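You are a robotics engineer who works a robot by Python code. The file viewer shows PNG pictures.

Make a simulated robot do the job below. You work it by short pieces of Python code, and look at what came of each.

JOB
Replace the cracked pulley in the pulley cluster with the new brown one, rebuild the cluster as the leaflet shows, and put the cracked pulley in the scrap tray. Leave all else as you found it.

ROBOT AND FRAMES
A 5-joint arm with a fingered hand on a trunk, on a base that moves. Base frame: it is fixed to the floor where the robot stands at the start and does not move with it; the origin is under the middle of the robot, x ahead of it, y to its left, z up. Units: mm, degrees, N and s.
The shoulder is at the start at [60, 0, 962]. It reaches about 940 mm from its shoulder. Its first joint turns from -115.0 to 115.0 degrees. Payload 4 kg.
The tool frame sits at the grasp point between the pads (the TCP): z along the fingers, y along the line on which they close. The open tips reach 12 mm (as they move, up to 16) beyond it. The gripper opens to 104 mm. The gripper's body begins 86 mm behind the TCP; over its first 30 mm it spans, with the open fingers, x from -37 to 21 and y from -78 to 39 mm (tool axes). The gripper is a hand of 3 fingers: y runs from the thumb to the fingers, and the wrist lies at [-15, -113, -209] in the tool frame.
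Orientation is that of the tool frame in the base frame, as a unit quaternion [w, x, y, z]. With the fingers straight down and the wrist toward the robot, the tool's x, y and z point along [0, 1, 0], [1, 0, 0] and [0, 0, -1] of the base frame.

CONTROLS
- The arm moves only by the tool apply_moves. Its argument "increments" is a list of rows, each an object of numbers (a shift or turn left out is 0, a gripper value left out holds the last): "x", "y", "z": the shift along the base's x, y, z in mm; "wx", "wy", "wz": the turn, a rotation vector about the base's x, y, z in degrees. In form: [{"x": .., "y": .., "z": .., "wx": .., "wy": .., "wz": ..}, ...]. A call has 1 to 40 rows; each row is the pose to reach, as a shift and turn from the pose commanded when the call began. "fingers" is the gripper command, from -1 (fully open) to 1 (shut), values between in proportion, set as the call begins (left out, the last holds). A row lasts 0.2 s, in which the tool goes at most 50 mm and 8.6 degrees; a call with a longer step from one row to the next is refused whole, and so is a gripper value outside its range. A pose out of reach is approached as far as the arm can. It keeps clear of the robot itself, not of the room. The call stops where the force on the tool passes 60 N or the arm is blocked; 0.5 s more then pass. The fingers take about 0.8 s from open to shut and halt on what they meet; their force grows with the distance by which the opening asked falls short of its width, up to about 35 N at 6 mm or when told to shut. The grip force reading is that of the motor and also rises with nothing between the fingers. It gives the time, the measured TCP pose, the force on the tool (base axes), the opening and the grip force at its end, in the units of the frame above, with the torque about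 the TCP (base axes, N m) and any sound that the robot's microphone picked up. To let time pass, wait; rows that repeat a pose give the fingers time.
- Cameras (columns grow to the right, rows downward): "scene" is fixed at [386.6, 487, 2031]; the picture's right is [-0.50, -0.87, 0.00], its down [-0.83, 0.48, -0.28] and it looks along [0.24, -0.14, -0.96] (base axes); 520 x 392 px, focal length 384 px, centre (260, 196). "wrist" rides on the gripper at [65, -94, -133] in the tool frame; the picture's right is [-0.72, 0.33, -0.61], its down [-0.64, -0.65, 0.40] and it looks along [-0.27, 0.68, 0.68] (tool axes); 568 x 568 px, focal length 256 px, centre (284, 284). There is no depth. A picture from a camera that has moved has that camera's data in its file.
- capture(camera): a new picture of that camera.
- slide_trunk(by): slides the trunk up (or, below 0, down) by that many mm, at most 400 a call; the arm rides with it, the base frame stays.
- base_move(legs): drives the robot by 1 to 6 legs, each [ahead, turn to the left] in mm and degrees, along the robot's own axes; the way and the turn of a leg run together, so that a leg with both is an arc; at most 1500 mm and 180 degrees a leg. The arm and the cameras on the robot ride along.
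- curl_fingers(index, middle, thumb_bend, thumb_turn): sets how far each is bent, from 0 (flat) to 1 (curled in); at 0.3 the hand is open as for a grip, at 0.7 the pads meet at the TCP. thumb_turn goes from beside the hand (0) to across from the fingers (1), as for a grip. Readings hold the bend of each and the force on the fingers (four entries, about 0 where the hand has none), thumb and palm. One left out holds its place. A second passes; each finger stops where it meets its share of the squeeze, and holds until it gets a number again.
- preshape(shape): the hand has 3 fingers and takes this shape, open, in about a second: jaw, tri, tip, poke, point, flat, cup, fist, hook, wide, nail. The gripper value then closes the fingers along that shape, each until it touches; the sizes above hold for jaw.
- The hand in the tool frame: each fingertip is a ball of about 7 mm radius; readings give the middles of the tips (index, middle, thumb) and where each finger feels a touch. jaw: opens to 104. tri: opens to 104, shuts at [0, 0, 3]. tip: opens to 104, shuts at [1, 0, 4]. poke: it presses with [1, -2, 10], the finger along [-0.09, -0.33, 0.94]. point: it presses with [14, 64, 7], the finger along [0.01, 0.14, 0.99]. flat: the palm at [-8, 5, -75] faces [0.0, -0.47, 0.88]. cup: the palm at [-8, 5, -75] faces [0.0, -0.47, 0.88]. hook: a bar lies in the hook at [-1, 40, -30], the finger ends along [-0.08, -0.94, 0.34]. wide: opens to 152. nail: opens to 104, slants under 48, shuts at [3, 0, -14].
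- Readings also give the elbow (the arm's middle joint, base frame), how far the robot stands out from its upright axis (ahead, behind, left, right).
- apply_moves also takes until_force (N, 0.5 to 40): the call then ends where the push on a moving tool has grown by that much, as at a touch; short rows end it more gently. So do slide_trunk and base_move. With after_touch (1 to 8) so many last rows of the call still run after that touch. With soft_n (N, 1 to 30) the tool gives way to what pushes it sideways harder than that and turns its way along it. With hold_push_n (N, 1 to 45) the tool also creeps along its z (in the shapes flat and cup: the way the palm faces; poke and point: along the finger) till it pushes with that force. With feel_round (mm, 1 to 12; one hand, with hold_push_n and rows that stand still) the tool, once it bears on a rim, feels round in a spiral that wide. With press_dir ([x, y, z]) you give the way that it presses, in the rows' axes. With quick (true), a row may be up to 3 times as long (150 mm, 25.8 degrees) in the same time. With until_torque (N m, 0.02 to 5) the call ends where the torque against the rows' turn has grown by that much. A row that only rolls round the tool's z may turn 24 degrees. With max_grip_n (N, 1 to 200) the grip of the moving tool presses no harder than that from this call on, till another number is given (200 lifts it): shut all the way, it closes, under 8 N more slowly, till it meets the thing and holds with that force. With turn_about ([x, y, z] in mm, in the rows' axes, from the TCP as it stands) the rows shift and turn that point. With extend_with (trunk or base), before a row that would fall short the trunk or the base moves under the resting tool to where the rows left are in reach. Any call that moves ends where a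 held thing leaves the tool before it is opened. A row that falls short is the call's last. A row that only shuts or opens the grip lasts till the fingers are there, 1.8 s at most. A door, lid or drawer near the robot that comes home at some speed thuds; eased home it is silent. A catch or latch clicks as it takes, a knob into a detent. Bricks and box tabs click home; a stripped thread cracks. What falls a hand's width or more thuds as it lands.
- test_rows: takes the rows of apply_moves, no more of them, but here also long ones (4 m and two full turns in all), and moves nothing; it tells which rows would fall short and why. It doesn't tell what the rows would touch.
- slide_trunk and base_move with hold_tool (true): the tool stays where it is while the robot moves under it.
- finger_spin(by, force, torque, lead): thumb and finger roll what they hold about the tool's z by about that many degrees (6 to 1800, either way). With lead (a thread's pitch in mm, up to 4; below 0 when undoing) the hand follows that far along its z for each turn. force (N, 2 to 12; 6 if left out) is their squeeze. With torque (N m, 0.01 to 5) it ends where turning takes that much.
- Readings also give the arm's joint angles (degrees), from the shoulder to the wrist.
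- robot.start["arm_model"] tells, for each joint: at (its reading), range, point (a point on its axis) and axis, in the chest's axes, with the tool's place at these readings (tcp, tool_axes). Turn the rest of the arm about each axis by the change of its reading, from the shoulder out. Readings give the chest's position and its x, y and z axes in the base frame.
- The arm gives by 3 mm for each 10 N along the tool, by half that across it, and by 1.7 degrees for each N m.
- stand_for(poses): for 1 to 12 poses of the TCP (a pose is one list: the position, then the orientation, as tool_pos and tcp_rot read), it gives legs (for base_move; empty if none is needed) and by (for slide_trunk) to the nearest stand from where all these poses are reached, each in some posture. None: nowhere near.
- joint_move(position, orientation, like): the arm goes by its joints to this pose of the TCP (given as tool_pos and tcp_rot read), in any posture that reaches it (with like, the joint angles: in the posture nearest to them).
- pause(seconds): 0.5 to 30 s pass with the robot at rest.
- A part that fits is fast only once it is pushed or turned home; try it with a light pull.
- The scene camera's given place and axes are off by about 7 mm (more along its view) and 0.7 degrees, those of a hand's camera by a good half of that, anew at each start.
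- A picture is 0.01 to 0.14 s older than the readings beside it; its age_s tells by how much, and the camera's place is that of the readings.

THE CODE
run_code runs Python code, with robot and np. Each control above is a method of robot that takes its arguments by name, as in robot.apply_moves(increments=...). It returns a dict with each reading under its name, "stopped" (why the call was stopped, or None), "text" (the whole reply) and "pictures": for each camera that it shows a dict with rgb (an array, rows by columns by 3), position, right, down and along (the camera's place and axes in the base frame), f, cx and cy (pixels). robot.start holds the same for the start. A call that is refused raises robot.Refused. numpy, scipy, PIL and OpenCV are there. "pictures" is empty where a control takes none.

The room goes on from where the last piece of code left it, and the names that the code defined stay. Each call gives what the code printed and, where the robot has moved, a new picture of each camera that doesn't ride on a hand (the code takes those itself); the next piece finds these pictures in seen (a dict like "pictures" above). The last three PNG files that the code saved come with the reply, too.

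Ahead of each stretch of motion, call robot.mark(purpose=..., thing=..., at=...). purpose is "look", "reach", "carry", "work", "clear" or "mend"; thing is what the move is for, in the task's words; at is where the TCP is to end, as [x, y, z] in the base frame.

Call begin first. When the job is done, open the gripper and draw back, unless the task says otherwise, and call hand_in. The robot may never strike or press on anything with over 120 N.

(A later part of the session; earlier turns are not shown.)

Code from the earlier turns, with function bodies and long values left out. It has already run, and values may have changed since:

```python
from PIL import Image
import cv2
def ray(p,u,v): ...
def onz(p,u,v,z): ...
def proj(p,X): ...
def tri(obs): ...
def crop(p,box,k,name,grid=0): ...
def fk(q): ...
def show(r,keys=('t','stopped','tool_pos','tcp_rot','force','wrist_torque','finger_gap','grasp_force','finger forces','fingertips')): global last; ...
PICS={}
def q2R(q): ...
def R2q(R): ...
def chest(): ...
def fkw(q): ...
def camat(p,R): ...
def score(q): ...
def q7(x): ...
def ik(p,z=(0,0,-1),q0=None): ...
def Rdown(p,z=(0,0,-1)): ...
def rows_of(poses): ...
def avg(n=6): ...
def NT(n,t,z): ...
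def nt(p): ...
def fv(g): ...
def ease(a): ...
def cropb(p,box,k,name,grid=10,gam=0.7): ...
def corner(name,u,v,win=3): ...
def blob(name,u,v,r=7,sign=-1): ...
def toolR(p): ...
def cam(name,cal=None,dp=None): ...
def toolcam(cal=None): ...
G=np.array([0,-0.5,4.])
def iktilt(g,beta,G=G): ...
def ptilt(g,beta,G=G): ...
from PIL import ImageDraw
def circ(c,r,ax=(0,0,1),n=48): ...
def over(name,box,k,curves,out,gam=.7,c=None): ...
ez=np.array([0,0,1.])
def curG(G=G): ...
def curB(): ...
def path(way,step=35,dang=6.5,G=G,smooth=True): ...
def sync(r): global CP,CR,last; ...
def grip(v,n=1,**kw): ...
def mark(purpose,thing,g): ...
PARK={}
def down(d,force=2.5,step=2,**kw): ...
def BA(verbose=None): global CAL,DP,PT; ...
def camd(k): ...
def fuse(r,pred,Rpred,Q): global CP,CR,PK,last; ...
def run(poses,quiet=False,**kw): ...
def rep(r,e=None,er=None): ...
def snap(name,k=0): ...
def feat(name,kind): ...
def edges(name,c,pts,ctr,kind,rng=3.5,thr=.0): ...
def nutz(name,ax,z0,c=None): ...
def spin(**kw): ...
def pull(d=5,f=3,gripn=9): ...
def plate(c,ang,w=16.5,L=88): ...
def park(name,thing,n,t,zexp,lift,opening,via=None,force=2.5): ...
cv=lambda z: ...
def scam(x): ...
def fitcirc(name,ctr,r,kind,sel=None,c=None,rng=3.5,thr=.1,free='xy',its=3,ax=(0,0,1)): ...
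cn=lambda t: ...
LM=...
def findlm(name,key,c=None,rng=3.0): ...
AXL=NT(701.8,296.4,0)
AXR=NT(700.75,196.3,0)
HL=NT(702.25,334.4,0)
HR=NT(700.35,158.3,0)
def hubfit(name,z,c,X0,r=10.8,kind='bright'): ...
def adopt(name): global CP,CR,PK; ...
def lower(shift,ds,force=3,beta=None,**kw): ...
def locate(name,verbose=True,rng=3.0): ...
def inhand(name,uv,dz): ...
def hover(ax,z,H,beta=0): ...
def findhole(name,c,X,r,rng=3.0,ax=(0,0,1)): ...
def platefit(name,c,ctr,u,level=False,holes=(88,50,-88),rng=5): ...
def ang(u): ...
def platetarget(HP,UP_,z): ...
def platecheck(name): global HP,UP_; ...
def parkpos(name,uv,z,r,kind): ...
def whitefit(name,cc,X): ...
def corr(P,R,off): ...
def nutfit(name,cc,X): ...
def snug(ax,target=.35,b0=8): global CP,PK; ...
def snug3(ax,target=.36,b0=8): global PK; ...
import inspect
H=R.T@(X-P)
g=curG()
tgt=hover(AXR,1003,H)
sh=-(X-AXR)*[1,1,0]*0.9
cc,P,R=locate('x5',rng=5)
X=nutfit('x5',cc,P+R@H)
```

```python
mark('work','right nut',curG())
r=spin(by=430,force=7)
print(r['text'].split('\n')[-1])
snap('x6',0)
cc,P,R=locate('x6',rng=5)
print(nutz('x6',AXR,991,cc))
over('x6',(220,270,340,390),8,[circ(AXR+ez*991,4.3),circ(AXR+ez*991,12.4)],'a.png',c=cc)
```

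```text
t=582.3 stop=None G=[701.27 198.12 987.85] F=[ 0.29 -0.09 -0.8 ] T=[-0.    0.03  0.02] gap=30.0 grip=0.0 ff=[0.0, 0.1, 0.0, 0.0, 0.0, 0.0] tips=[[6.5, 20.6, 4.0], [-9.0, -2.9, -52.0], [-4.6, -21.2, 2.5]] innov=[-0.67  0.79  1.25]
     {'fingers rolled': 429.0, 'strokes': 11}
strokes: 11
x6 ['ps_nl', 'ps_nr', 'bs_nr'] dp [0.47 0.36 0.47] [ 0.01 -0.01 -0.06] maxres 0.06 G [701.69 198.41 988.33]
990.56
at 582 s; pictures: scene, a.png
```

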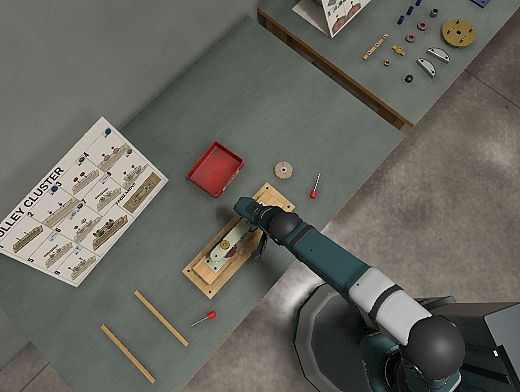

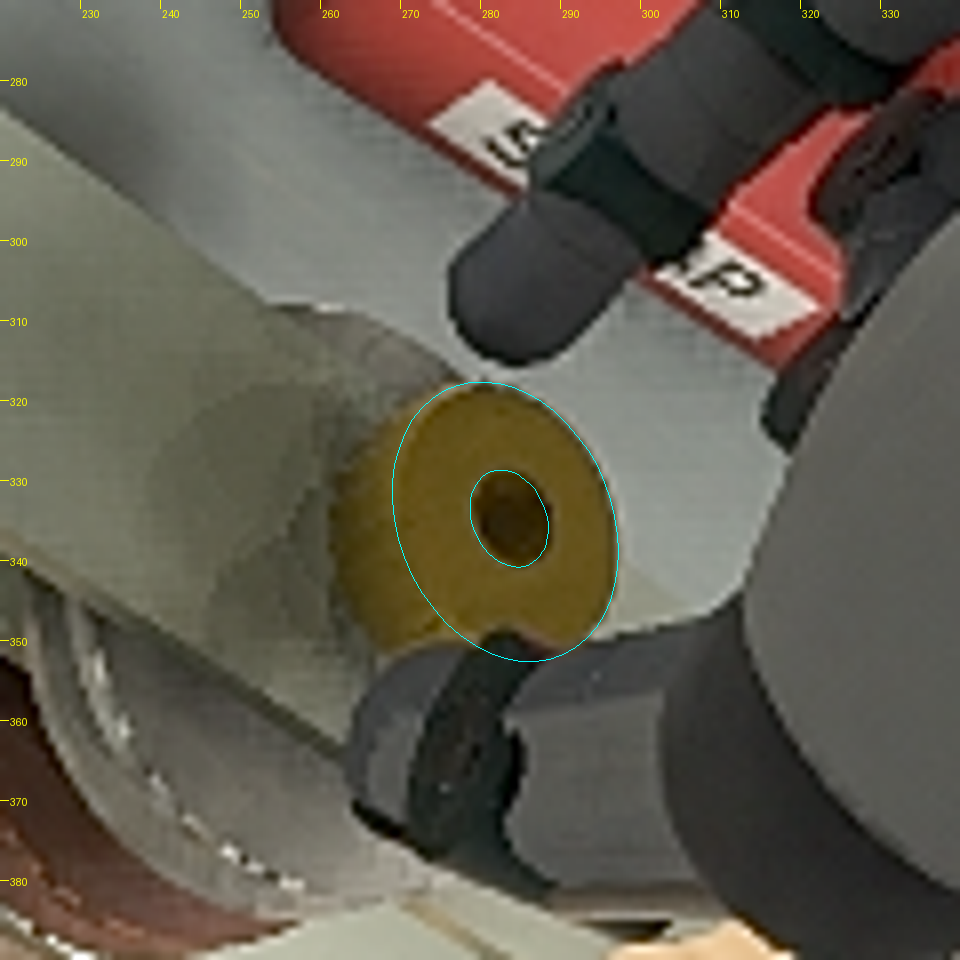

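```python
gr=P+R@G
sh=(AXR-gr)*[1,1,0]*0.85
dz=gr[2]-982.6
mark('work','right nut',AXR+ez*982.6)
r=lower(sh,[dz*.5,dz],force=4,beta=0)
snap('x7',0);cc,P,R=locate('x7',rng=5)
r=spin(by=430,force=8)
snap('x8',0)
cc,P,R=locate('x8',rng=5)
print(nutz('x8',AXR,989,cc))
over('x8',(220,270,340,390),8,[circ(AXR+ez*989,4.3),circ(AXR+ez*989,12.4)],'a.png',c=cc)
```

```text
t=583.1 stop=None G=[700.48 196.49 982.49] F=[ 0.04 -0.22 -1.1 ] T=[-0.01  0.01  0.01] gap=30.3 grip=0.1 ff=[0.0, 0.0, 0.1, 0.0, 0.0, 0.0] tips=[[0.0, 22.1, 4.6], [-9.4, -4.0, -46.8], [0.0, -22.8, 3.3]] innov=[0.08 0.93 1.07]
x7 ['ps_nl', 'ps_nr', 'bs_nr'] dp [0.18 0.94 0.9 ] [-0.08  0.01  0.07] maxres 0.19 G [700.67 197.36 983.44]
t=607.8 stop=None G=[700.48 196.63 982.68] F=[-0.35 -0.1   0.6 ] T=[0.01 0.02 0.  ] gap=25.8 grip=0.1 ff=[0.1, 0.0, 0.0, 0.1, 0.1, 0.0] tips=[[6.0, 20.7, 4.0], [-8.9, -3.2, -52.2], [-6.9, -20.9, 2.6]] innov=[-0.04  0.79  0.71]
     {'mean force': [1.45, 0.14, 0.14], 'fingers rolled': 437.0, 'strokes': 11}
x8 ['ps_nl', 'ps_nr', 'bs_nr'] dp [0.27 0.78 0.61] [-0.02  0.02 -0.  ] maxres 0.11 G [700.7  197.38 983.27]
988.61
at 608 s; pictures: scene, a.png
```

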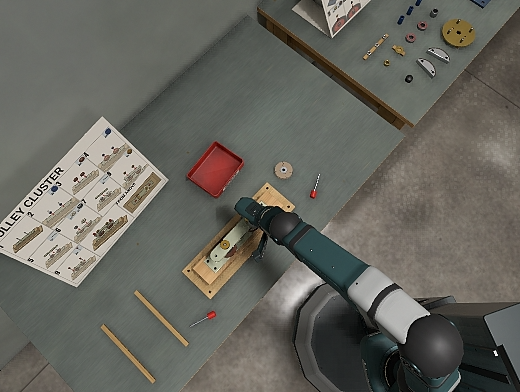

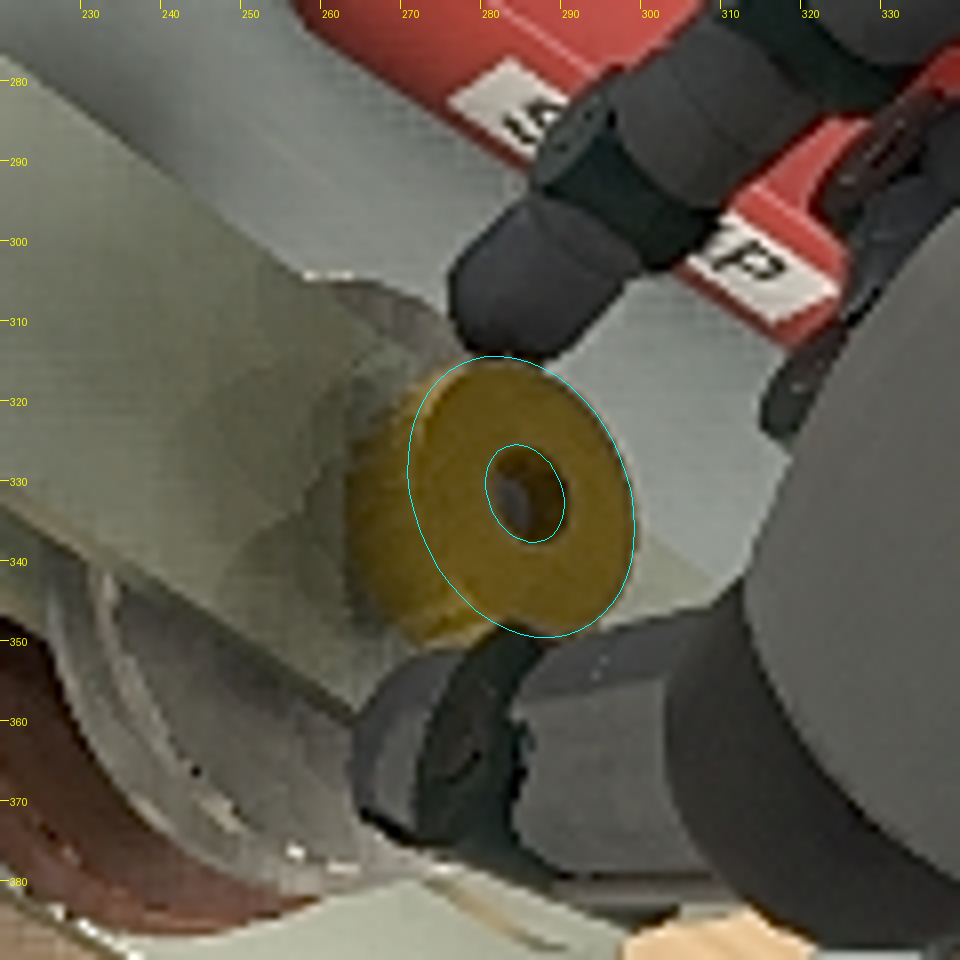

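```python
mark('work','right nut',curG())
r=spin(by=420,force=12)
print(r['text'][-400:])
snap('x9',0)
cc,P,R=locate('x9',rng=5)
print(nutz('x9',AXR,988,cc))
over('x9',(220,270,340,390),8,[circ(AXR+ez*988,4.3),circ(AXR+ez*988,12.4)],'a.png',c=cc)
```

```text
t=623.2 stop=it turns too hard, or the strokes slip, at about 0.26 N m G=[700.43 196.66 982.9 ] F=[-0.25 -0.45 -0.7 ] T=[-0.01 -0.01  0.02] gap=28.8 grip=0.2 ff=[0.0, 0.1, 0.0, 0.0, 0.0, 0.0] tips=[[-0.4, 21.9, 4.5], [-9.6, -3.1, -50.7], [1.4, -22.8, 2.6]] innov=[-0.28  0.2   0.92]
     {'mean force': [-0.07, -0.13, 0.08], 'fingers rolled': 242.0, 'strokes': 6}
6.0, 0.0, 18.1, -0.2]
elbow: [199.8, 286.2, 1367.7]
trunk travel left (down, up): [-575.0, 415.0]
robot x, y, heading: [46.6, 195.1, 77.3]
stands out: [362.0, 286.0, 326.0, 554.0]
chest position: [44.0, 193.4, 1061.7]
chest axes: [[0.2192, 0.9757, 0.0], [-0.9757, 0.2192, 0.0001], [0.0001, 0.0, 1.0]]
fingers rolled: 242.0
strokes: 6
stopped: it turns too hard, or the strokes slip, at about 0.26 N m
x9 ['ps_nl', 'ps_nr', 'bs_nr'] dp [0.01 0.44 0.74] [-0.04 -0.   -0.02] maxres 0.1 G [700.39 196.98 983.68]
987.75
at 623 s; pictures: scene, a.png
```

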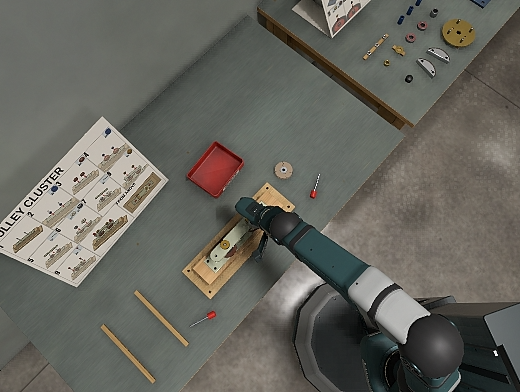

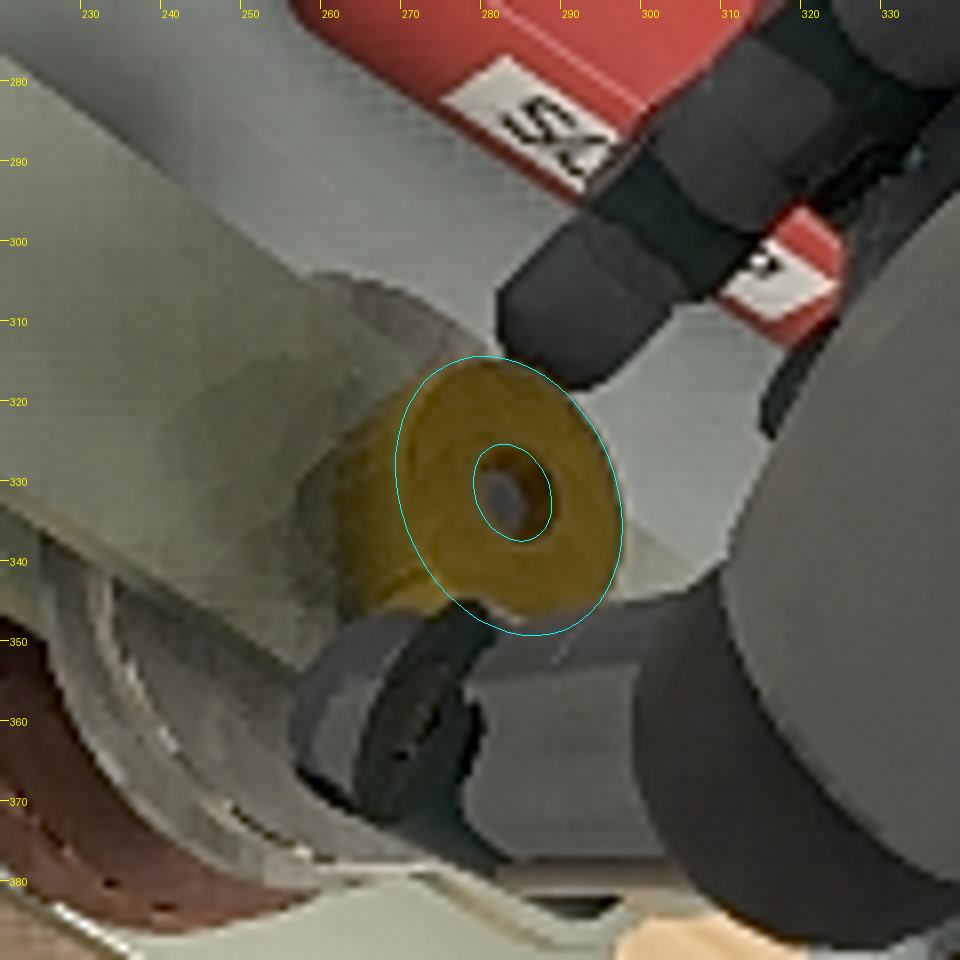

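```python
for k,p in PICS.items():
    try:
        g=p['tool_pos']+toolR(p)@G
    except Exception as e:
        continue
    for nm,ax in(('R',AXR),('L',AXL)):
        if np.linalg.norm((g-ax)[:2])<6 and 975<g[2]<1015:
            try:
                import io,contextlib
                with contextlib.redirect_stdout(io.StringIO()):
                    cc_,P_,R_=locate(k,rng=5)
                z=nutz(k,ax,988.5,cc_)
                print(k,nm,nt(g),z)
            except Exception as e: print(k,nm,nt(g),'err')
```

```text
w19 R [ 701.02  196.03 1007.45] 987.33
w20 R [701.15 196.35 982.53] 987.37
w21 R [701.15 196.62 982.6 ] 987.67
w22 R [701.3 196.7 983.8] 987.57
w23 R [701.12 196.39 982.9 ] 987.56
w24 R [701.24 195.63 983.2 ] 987.31
w25_33 R [701.42 196.3  982.78] 984.79
w27 R [ 696.43  192.83 1001.9 ] 987.7
w28 R [702.01 196.02 981.65] 987.81
w29 R [702.24 196.24 981.1 ] 988.07
w30 R [702.31 196.31 981.3 ] 989.78
w31 R [701.06 195.92 985.51] 989.85
w32 R [700.84 195.85 986.1 ] 991.84
w33 R [701.12 196.61 988.16] 991.74
w34 R [701.01 196.86 988.51] 992.38
w35 R [700.99 196.79 993.45] 997.19
w36 L [702.23 296.29 981.82] 987.41
w37 L [702.59 295.65 981.27] 987.83
w38 L [702.13 296.24 982.69] 988.05
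w39 L [702.04 296.36 982.66] 990.02
w40 L [702.39 296.76 985.77] 990.36
w41 L [702.43 296.97 985.86] 992.34
w42 L [702.54 297.21 985.4 ] 992.27
w43 L [702.65 297.21 985.6 ] 993.21
w44 L [702.73 297.4  990.76] err
b0 L [702.55 296.65 998.53] err
b3 L [ 702.5   295.82 1005.58] err
wh0 R [701.23 195.77 999.  ] err
wh3 R [ 701.74  195.43 1004.31] err
c3 L [ 701.95  295.91 1006.28] 985.46
n7 L [703.32 296.24 999.28] err
n8 L [704.21 295.   978.55] err
s5 L [701.68 296.65 995.09] 989.05
s6 L [701.04 296.66 977.52] err
k2 L [703.37 295.71 996.91] err
k3 L [703.07 295.78 992.78] 988.1
k4 L [703.35 295.79 979.7 ] err
v2 R [702.52 196.67 995.68] err
u3 L [ 701.68  296.84 1000.68] err
u4 L [702.12 297.   985.61] 992.91
u5 L [702.08 296.92 985.51] 990.76
u6 L [702.02 296.63 982.31] 988.65
u7 L [702.12 296.71 982.31] 988.02
u9 L [ 697.2   295.98 1010.19] 987.48
x4 R [ 702.26  197.1  1002.61] err
x5 R [701.39 197.98 987.25] 992.67
x6 R [701.27 198.12 987.86] 990.56
x7 R [700.48 196.49 982.49] 990.68
x8 R [700.48 196.63 982.68] 988.61
x9 R [700.43 196.66 982.9 ] 987.75
at 623 s; pictures: none, as the robot has not moved
```

```python
names=['w20','w21','w23','w24','x8','x9','w36','u7']
ims=[]
for k in names:
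    with contextlib.redirect_stdout(io.StringIO()):
        cc_,P_,R_=locate(k,rng=5)
    ax=AXL if k in('w36','u7') else AXR
    u,v=proj(cc_,ax+ez*988.4)
    a=PICS[k]['rgb'].astype(np.float32)
    M=np.array([[1/16,0,u-.5-10],[0,1/16,v-.5-10]],np.float32)
    b=cv2.warpAffine(a,M,(320,320),flags=cv2.INTER_CUBIC|cv2.WARP_INVERSE_MAP)
    b=(255*np.clip(b/b.max(),0,1)**.7).astype(np.uint8).copy()
    cv2.putText(b,k,(5,20),0,.7,(255,255,255),2);cv2.drawMarker(b,(160,160),(0,255,255),0,8,1)
    ims.append(b)
Image.fromarray(np.vstack([np.hstack(ims[:4]),np.hstack(ims[4:])])).save('a.png')
```

```text
at 623 s; pictures: a.png
```

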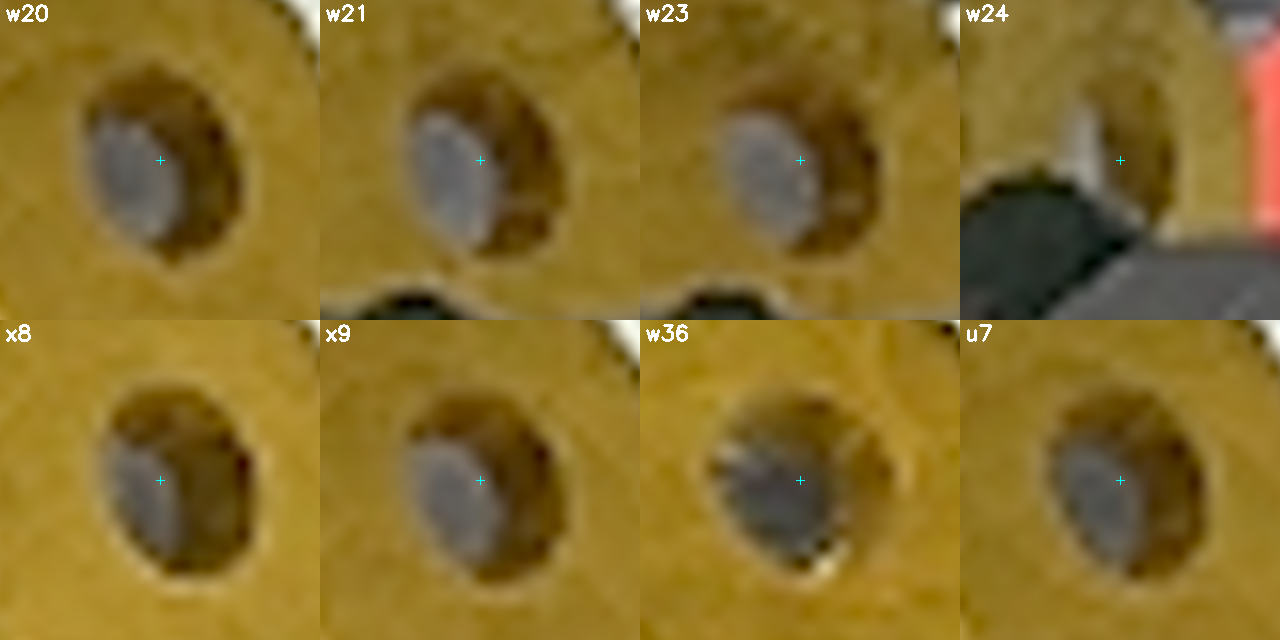

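```python
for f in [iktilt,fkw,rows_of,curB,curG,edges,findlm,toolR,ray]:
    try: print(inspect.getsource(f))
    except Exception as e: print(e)
print({k:nt(v) for k,v in PARK.items()})
print([k for k in PICS][:60])
print({k:nt(v[0]) for k,v in LM.items()})
```

```text
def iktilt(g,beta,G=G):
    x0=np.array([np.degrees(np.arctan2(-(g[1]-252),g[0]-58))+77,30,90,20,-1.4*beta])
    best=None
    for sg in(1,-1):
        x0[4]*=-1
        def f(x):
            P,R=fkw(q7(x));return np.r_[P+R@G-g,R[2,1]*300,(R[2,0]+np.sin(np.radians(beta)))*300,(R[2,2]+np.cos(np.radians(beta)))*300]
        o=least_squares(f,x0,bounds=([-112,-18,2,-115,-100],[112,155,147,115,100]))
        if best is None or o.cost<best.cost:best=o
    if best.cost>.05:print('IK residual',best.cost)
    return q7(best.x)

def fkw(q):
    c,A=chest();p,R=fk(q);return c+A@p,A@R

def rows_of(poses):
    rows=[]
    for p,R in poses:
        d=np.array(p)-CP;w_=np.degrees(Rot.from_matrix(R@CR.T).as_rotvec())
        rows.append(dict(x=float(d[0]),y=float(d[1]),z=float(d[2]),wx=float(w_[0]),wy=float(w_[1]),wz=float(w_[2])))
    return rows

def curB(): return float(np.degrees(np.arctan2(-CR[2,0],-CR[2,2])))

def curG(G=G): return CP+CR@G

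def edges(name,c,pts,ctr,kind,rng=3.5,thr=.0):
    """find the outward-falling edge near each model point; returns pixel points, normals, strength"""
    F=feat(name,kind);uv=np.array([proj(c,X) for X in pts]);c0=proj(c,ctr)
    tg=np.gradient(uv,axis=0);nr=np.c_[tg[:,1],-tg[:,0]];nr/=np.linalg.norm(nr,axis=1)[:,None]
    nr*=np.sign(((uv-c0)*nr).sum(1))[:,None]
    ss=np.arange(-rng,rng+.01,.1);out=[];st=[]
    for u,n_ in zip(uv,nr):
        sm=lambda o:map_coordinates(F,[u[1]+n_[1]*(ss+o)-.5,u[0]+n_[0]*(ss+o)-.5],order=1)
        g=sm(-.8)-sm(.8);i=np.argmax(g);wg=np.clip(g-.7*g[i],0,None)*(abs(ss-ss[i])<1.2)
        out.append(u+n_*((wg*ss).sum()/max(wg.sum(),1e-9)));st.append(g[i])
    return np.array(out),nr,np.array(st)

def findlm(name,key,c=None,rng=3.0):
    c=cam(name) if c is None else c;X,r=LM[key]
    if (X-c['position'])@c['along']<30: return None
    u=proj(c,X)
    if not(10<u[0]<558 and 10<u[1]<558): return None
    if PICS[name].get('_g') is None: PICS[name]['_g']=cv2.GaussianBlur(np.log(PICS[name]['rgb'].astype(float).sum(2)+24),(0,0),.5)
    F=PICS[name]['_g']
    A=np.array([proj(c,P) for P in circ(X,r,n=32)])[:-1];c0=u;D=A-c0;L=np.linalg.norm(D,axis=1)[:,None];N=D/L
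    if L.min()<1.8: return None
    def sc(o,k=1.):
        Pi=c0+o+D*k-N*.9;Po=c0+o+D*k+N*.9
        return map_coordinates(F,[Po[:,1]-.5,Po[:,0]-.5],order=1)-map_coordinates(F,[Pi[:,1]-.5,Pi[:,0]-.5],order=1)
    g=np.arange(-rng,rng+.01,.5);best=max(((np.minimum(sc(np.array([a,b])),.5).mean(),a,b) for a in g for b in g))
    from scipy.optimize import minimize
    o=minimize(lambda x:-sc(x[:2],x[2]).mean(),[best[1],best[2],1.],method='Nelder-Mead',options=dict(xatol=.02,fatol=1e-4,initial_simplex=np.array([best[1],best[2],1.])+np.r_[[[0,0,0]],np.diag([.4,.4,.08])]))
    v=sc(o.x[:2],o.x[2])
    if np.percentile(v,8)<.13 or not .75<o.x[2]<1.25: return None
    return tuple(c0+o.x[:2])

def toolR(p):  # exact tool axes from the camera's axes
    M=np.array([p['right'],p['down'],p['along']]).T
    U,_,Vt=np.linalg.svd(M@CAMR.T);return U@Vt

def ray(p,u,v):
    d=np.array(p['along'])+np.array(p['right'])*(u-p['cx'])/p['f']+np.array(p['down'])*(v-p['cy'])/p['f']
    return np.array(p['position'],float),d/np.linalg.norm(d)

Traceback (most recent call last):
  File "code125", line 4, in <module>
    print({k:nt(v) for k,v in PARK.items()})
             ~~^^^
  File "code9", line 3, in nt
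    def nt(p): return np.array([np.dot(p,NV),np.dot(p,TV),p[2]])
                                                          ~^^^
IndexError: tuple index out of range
at 623 s; pictures: none, as the robot has not moved
```

```python
print(PARK['pinL'],PARK['pinR'])
print([k for k in PICS][:40])
print({k:nt(v[0]) for k,v in LM.items()})
for k in ['w%d'%i for i in range(5,19)]:
    if k in PICS:
        p=PICS[k];R_=toolR(p);print(k,nt(p['tool_pos']+R_@G),round(np.degrees(np.arctan2(-R_[2,0],-R_[2,2])),1),nt(R_[:,1]),p.get('tips'))
def sheet(names,box,k,out,cols=2,gam=.7):
    ims=[]
    for n_ in names:
        cropb(PICS[n_],box,k,'tmp.png',gam=gam);im=Image.open('tmp.png').convert('RGB');ImageDraw.Draw(im).text((30,20),n_,fill=(255,255,255));ims.append(np.array(im))
    while len(ims)%cols: ims.append(ims[0]*0)
    Image.fromarray(np.vstack([np.hstack(ims[i:i+cols]) for i in range(0,len(ims),cols)])).save(out)
sheet([k for k in ['w7','w8','w9','w10','w11','w15','w16','w17','w18'] if k in PICS],(170,270,330,430),3,'a.png',3)
```

```text
[443.13 626.44 873.2 ] [598.29 178.89 868.8 ]
['w1', 'w2', 'w3', 'w0', 'w4', 'w5', 'w6', 'w7', 'w8', 'w9', 'w10', 'w11', 'w12', 'w13', 'w14', 'w15', 'w16', 'w17', 'w18', 'w19', 'w20', 'w21', 'w22', 'w23', 'w24', 'w25_33', 'w25_42', 'w26', 'w27', 'w28', 'w29', 'w30', 'w31', 'w32', 'w33', 'w34', 'w35', 'nutR_air', 'nutR_set', 'nutR_open']
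{'ps_nl': array([687.46, 361.59, 915.72]), 'ps_fl': array([717.62, 361.28, 915.66]), 'holeB': array([701.95, 334.38, 915.67]), 'bs_nl': array([657.84, 422.05, 873.93]), 'bs_fl': array([748.02, 421.22, 873.97]), 'ps_nr': array([685.02, 131.41, 915.72]), 'ps_fr': array([715.1 , 131.41, 916.04]), 'bs_nr': array([654.32,  71.49, 873.41])}
w5 [702.63 336.69 982.94] 40.0 [0.59 0.81 0.  ] [[-0.3, 26.5, 5.3], [-8.6, -4.2, -46.5], [0.0, -27.6, 2.8]]
w6 [702.48 336.53 982.94] 40.0 [0.59 0.81 0.  ] [[2.4, 10.0, 4.7], [-9.0, -3.2, -51.6], [-0.1, -15.6, 3.6]]
w7 [702.24 337.77 998.83] 39.9 [ 0.59  0.81 -0.  ] [[0.9, 9.4, 4.6], [-8.4, -1.9, -57.3], [2.3, -14.8, 3.4]]
w8 [ 703.62  336.81 1063.84] 40.0 [0.59 0.81 0.  ] [[0.9, 9.4, 4.6], [-8.4, -1.9, -57.3], [0.5, -13.5, 3.0]]
w9 [610.33 465.41 882.14] -44.3 [ 0.94 -0.35 -0.  ] [[0.9, 9.4, 4.6], [-8.4, -1.9, -57.3], [0.2, -14.5, 1.6]]
w10 [610.13 464.75 874.54] -44.3 [ 0.94 -0.35 -0.  ] [[0.9, 9.4, 4.6], [-8.4, -1.9, -57.3], [0.1, -14.5, 2.7]]
w11 [610.59 463.87 873.34] -44.3 [ 0.94 -0.35  0.  ] [[0.9, 9.4, 4.6], [-8.4, -1.9, -57.3], [0.5, -14.1, 3.2]]
w12 [611.6  464.07 872.83] -44.2 [ 0.94 -0.35 -0.  ] [[0.0, 25.8, 4.7], [-9.4, -4.3, -48.2], [-0.4, -26.6, 3.8]]
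w13 [ 683.95  149.13 1009.84] -40.1 [ 0.61 -0.79 -0.  ] [[0.0, 25.8, 4.7], [-8.6, -2.6, -46.9], [-0.4, -26.6, 3.8]]
w14 [700.98 155.1  984.84] -40.0 [ 0.63 -0.78  0.  ] [[0.0, 25.8, 4.7], [-8.6, -2.6, -46.9], [-0.4, -26.6, 3.8]]
w15 [ 699.2   156.4  1062.54] -40.1 [ 0.63 -0.78  0.  ] [[0.4, 12.5, 4.3], [-7.5, -2.4, -58.9], [0.6, -13.3, 3.0]]
w16 [624.52 -10.32 869.73] 50.1 [0.92 0.39 0.  ] [[0.4, 12.5, 4.3], [-7.5, -2.4, -58.9], [0.6, -13.3, 3.0]]
w17 [624.49 -10.1  869.23] 50.1 [0.92 0.39 0.  ] [[0.4, 12.5, 4.3], [-7.5, -2.4, -58.9], [0.6, -13.3, 3.0]]
w18 [624.28  -7.42 868.03] 50.1 [0.92 0.39 0.  ] [[0.6, 24.3, 4.0], [-8.6, -4.2, -49.2], [-0.1, -26.3, 2.2]]
at 623 s; pictures: tmp.png, a.png
```

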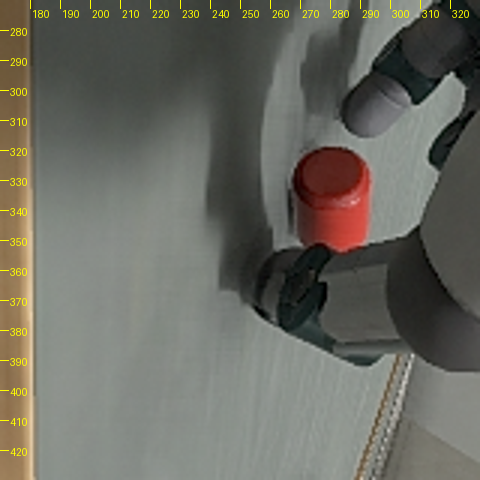

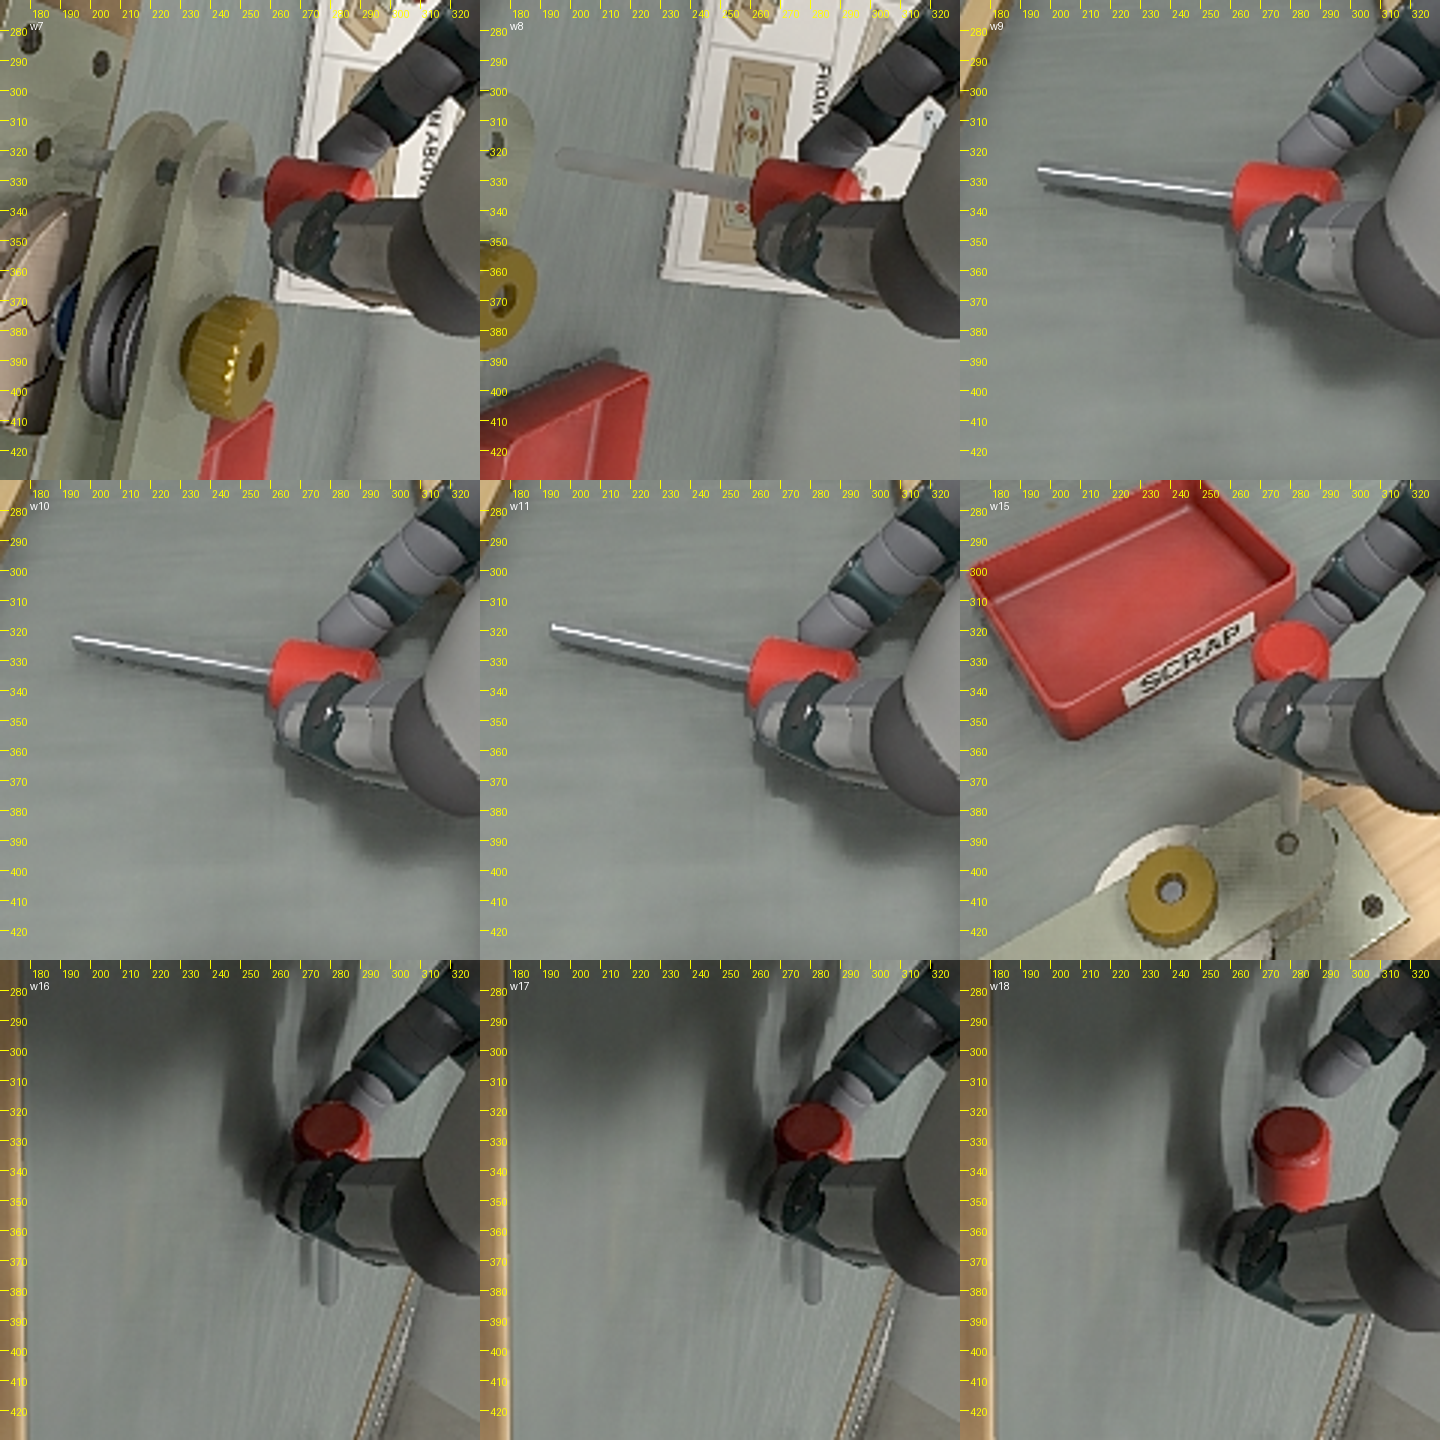

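```python
g=curG();tgt=NT(611,464,897)
mark('clear','right nut',np.r_[g[:2],1015])
pp=path([(np.r_[g[:2],1022],0),(NT(650,290,1025),-15),(NT(611,440,965),-40),(NT(611,462,925),-44.3),(tgt,-44.3)],step=42)
print(len(pp))
mark('reach','left red pin',tgt)
run(pp,fingers=fv(36),max_grip_n=20)
snap('p1',2)
cc,P,R=locate('p1',rng=5)
over('p1',(170,270,330,430),6,[],'a.png',c=cc)
```

```text
20
t=628.1 stop=None G=[611.39 464.1  897.31] F=[ 0.73 -0.02 -0.2 ] T=[0.02 0.   0.  ] gap=35.7 grip=0.0 ff=[0.1, 0.0, 0.1, 0.0, 0.0, 0.0] tips=[[-0.1, 24.9, 3.8], [-8.6, -4.4, -47.9], [0.3, -25.9, 3.2]] innov=[1.34 0.39 0.94]
p1 ['bs_fl'] dp [1.29 0.29 2.86] [ 0.01 -0.04  0.01] maxres 0.02 G [612.79 464.4  900.26]
at 628 s; pictures: scene, p1.png, a.png
```

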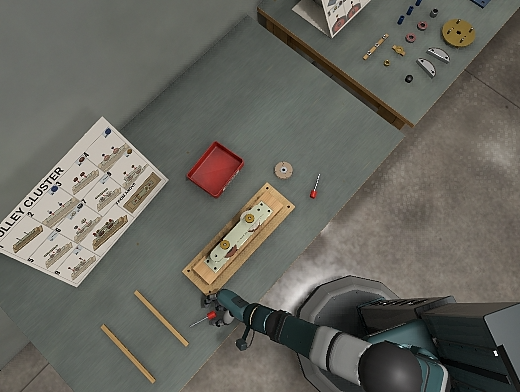

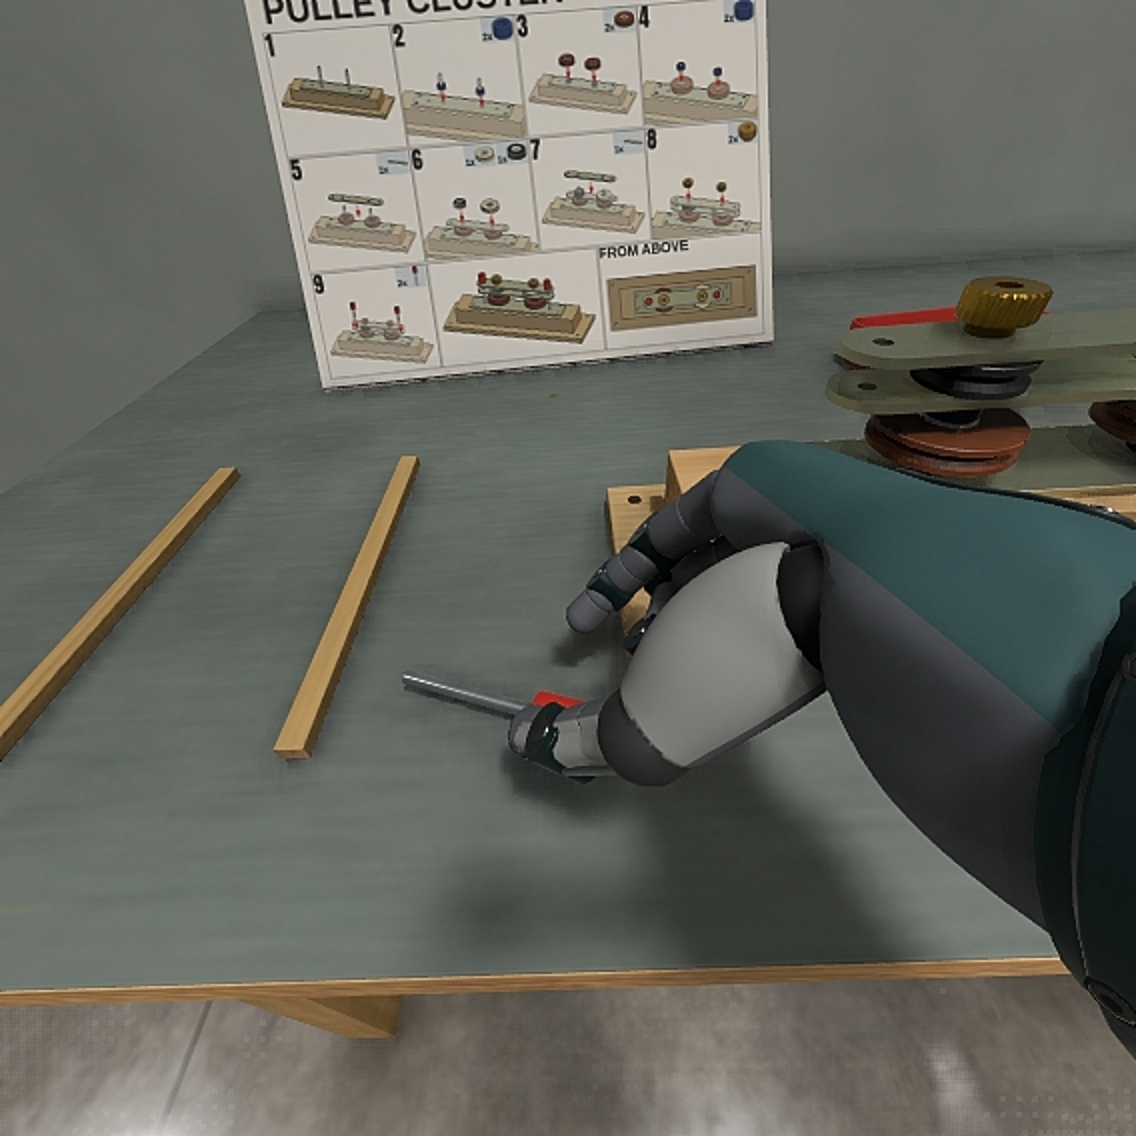

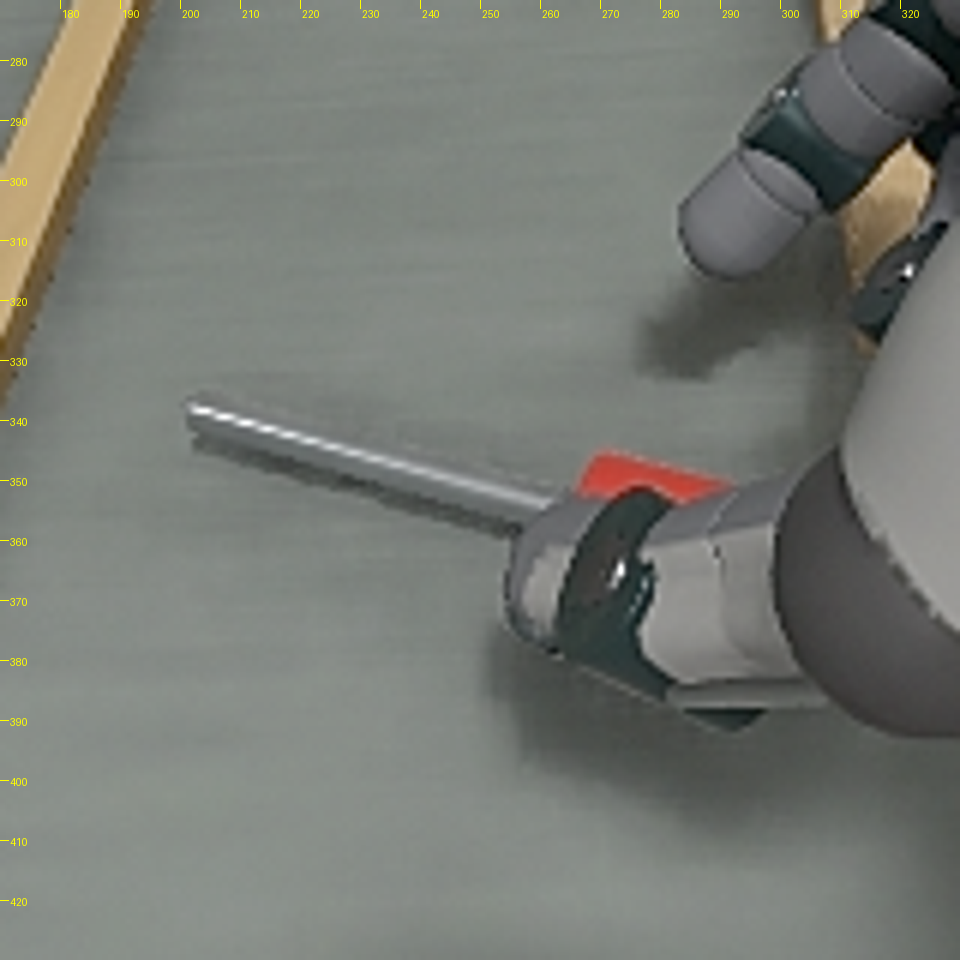

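```python
HRAD,HH,SR,PL=9.,10.5,3.,70.5
def cylsil(c,A,B,r):
    a=(B-A)/np.linalg.norm(B-A);v=c['position']-A;v=v-a*(v@a);d=np.linalg.norm(v);v/=d;w=np.cross(a,v);cs=r/d;sn=np.sqrt(1-cs*cs)
    return [[A+r*(cs*v+s_*sn*w),B+r*(cs*v+s_*sn*w)] for s_ in(1,-1)]
def pincurves(c,C,a):
    a=a/np.linalg.norm(a)
    return [circ(C-a*HH,HRAD,a),circ(C+a*HH,HRAD,a),circ(C+a*PL,SR,a)]+cylsil(c,C-a*HH,C+a*HH,HRAD)+cylsil(c,C+a*HH,C+a*PL,SR)
c1=cam('p1');c12=cam('w12')
for nm,c_,uv in(('p1',c1,(202.5,338.5)),('w12',c12,(195,317))):
    print(nm,nt(onz(c_,*uv,870)),nt(onz(c_,*uv,864)))
print(nt(onz(c12,279,336,870)))
C=onz(c12,279,336,870);T=onz(c12,195,317,870);print(np.linalg.norm(T-C))
over('w12',(180,290,310,380),9,pincurves(c12,C,T-C),'a.png',c=c12)
over('p1',(180,310,310,400),9,pincurves(c1,C,T-C),'b.png',c=c1)
```

```text
p1 [631.05 530.95 870.  ] [635.53 533.61 864.  ]
w12 [635.24 532.39 870.  ] [640.56 535.47 864.  ]
[612.1  465.86 870.  ]
70.44115998018711
at 628 s; pictures: a.png, b.png
```

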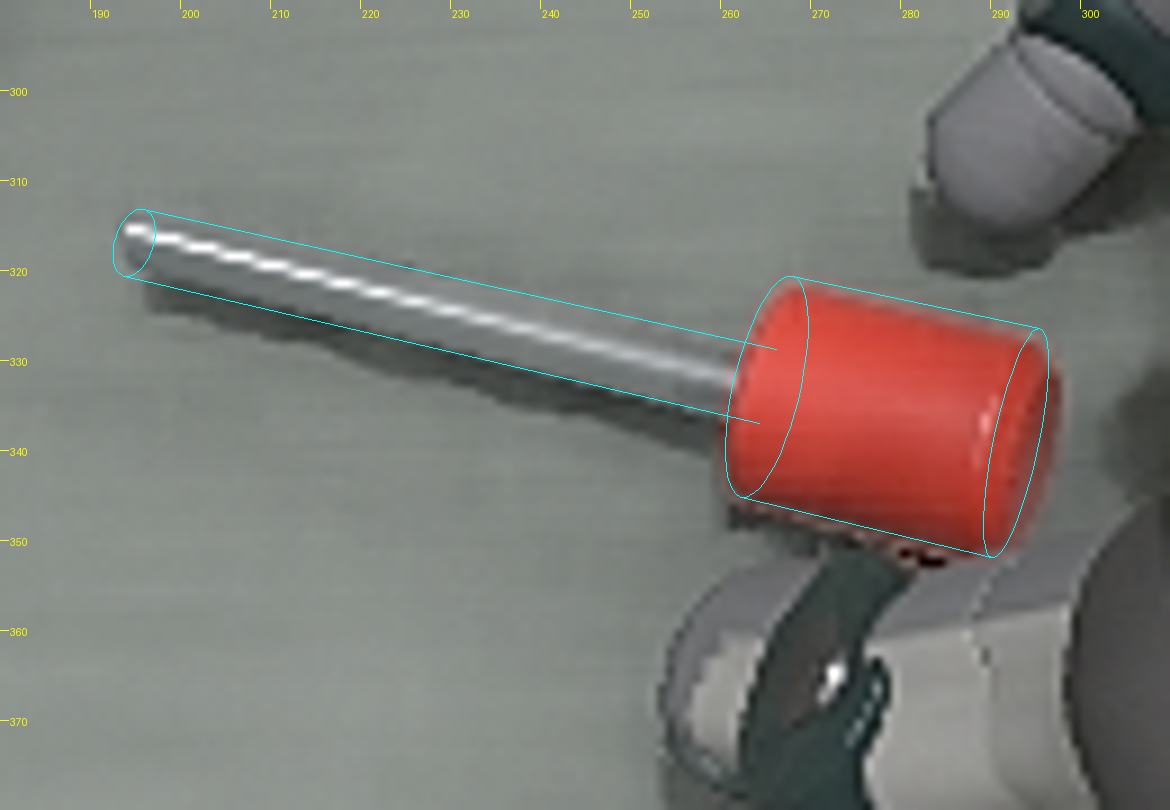

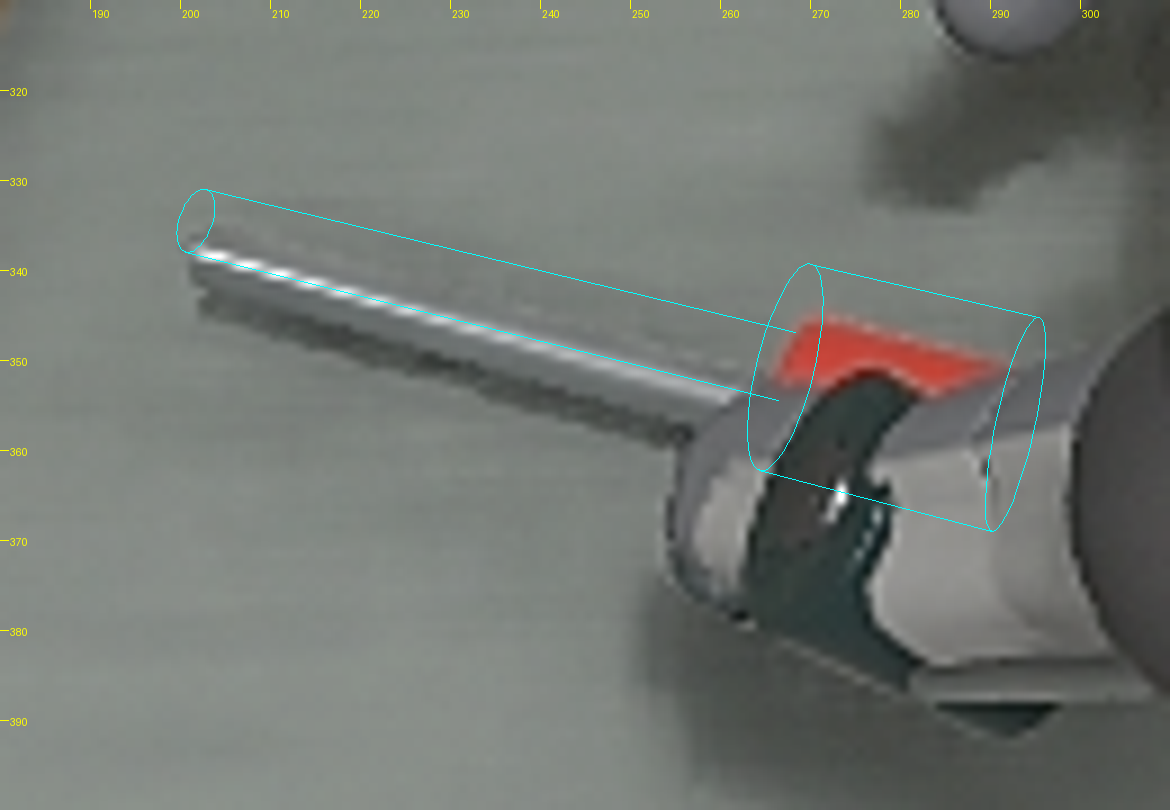

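```python
for z in(1064,983):
    print(np.round(iktilt(HL+ez*z,45.7),1),np.round(iktilt(HR+ez*z,-40),1))
print(nt(HL),nt(HR))
tgt=NT(608.3,466.0,871.5)
mark('reach','left red pin',tgt)
g=curG();d=tgt-g
r=run([ptilt(g+d*[f1,f1,f2],-44.3) for f1,f2 in((.4,.15),(.9,.45),(1,.7),(1,.86),(1,.95),(1,1))],until_force=3)
snap('p2',0)
cc,P,R=locate('p2',rng=5)
c2=cam('p2')
over('p2',(180,290,310,380),9,[],'a.png',c=c2)
```

```text
[ 46.4   8.6   0.  115.5   0.   -0.2 -59.6] [ 70.3   7.3   0.  118.3   0.    2.1  54.4]
[ 46.4  16.6   0.  120.3   0.  -13.  -59.6] [ 70.3  15.7   0.  123.    0.  -11.   54.4]
[702.22 334.39   0.  ] [700.32 158.29   0.  ]
t=630.0 stop=None G=[608.36 465.97 871.83] F=[ 0.63  0.01 -0.5 ] T=[0.04 0.03 0.02] gap=35.7 grip=0.2 ff=[0.0, 0.0, 0.0, 0.0, 0.0, 0.2] tips=[[-0.1, 24.9, 3.8], [-8.6, -4.4, -47.9], [0.3, -25.9, 3.2]] innov=[ 0.33 -0.03  1.24]
p2 ['ps_nl', 'ps_fl', 'bs_fl'] dp [1.16 0.81 0.53] [-0.03  0.02  0.03] maxres 0.08 G [609.45 466.79 872.32]
at 630 s; pictures: scene, a.png
```

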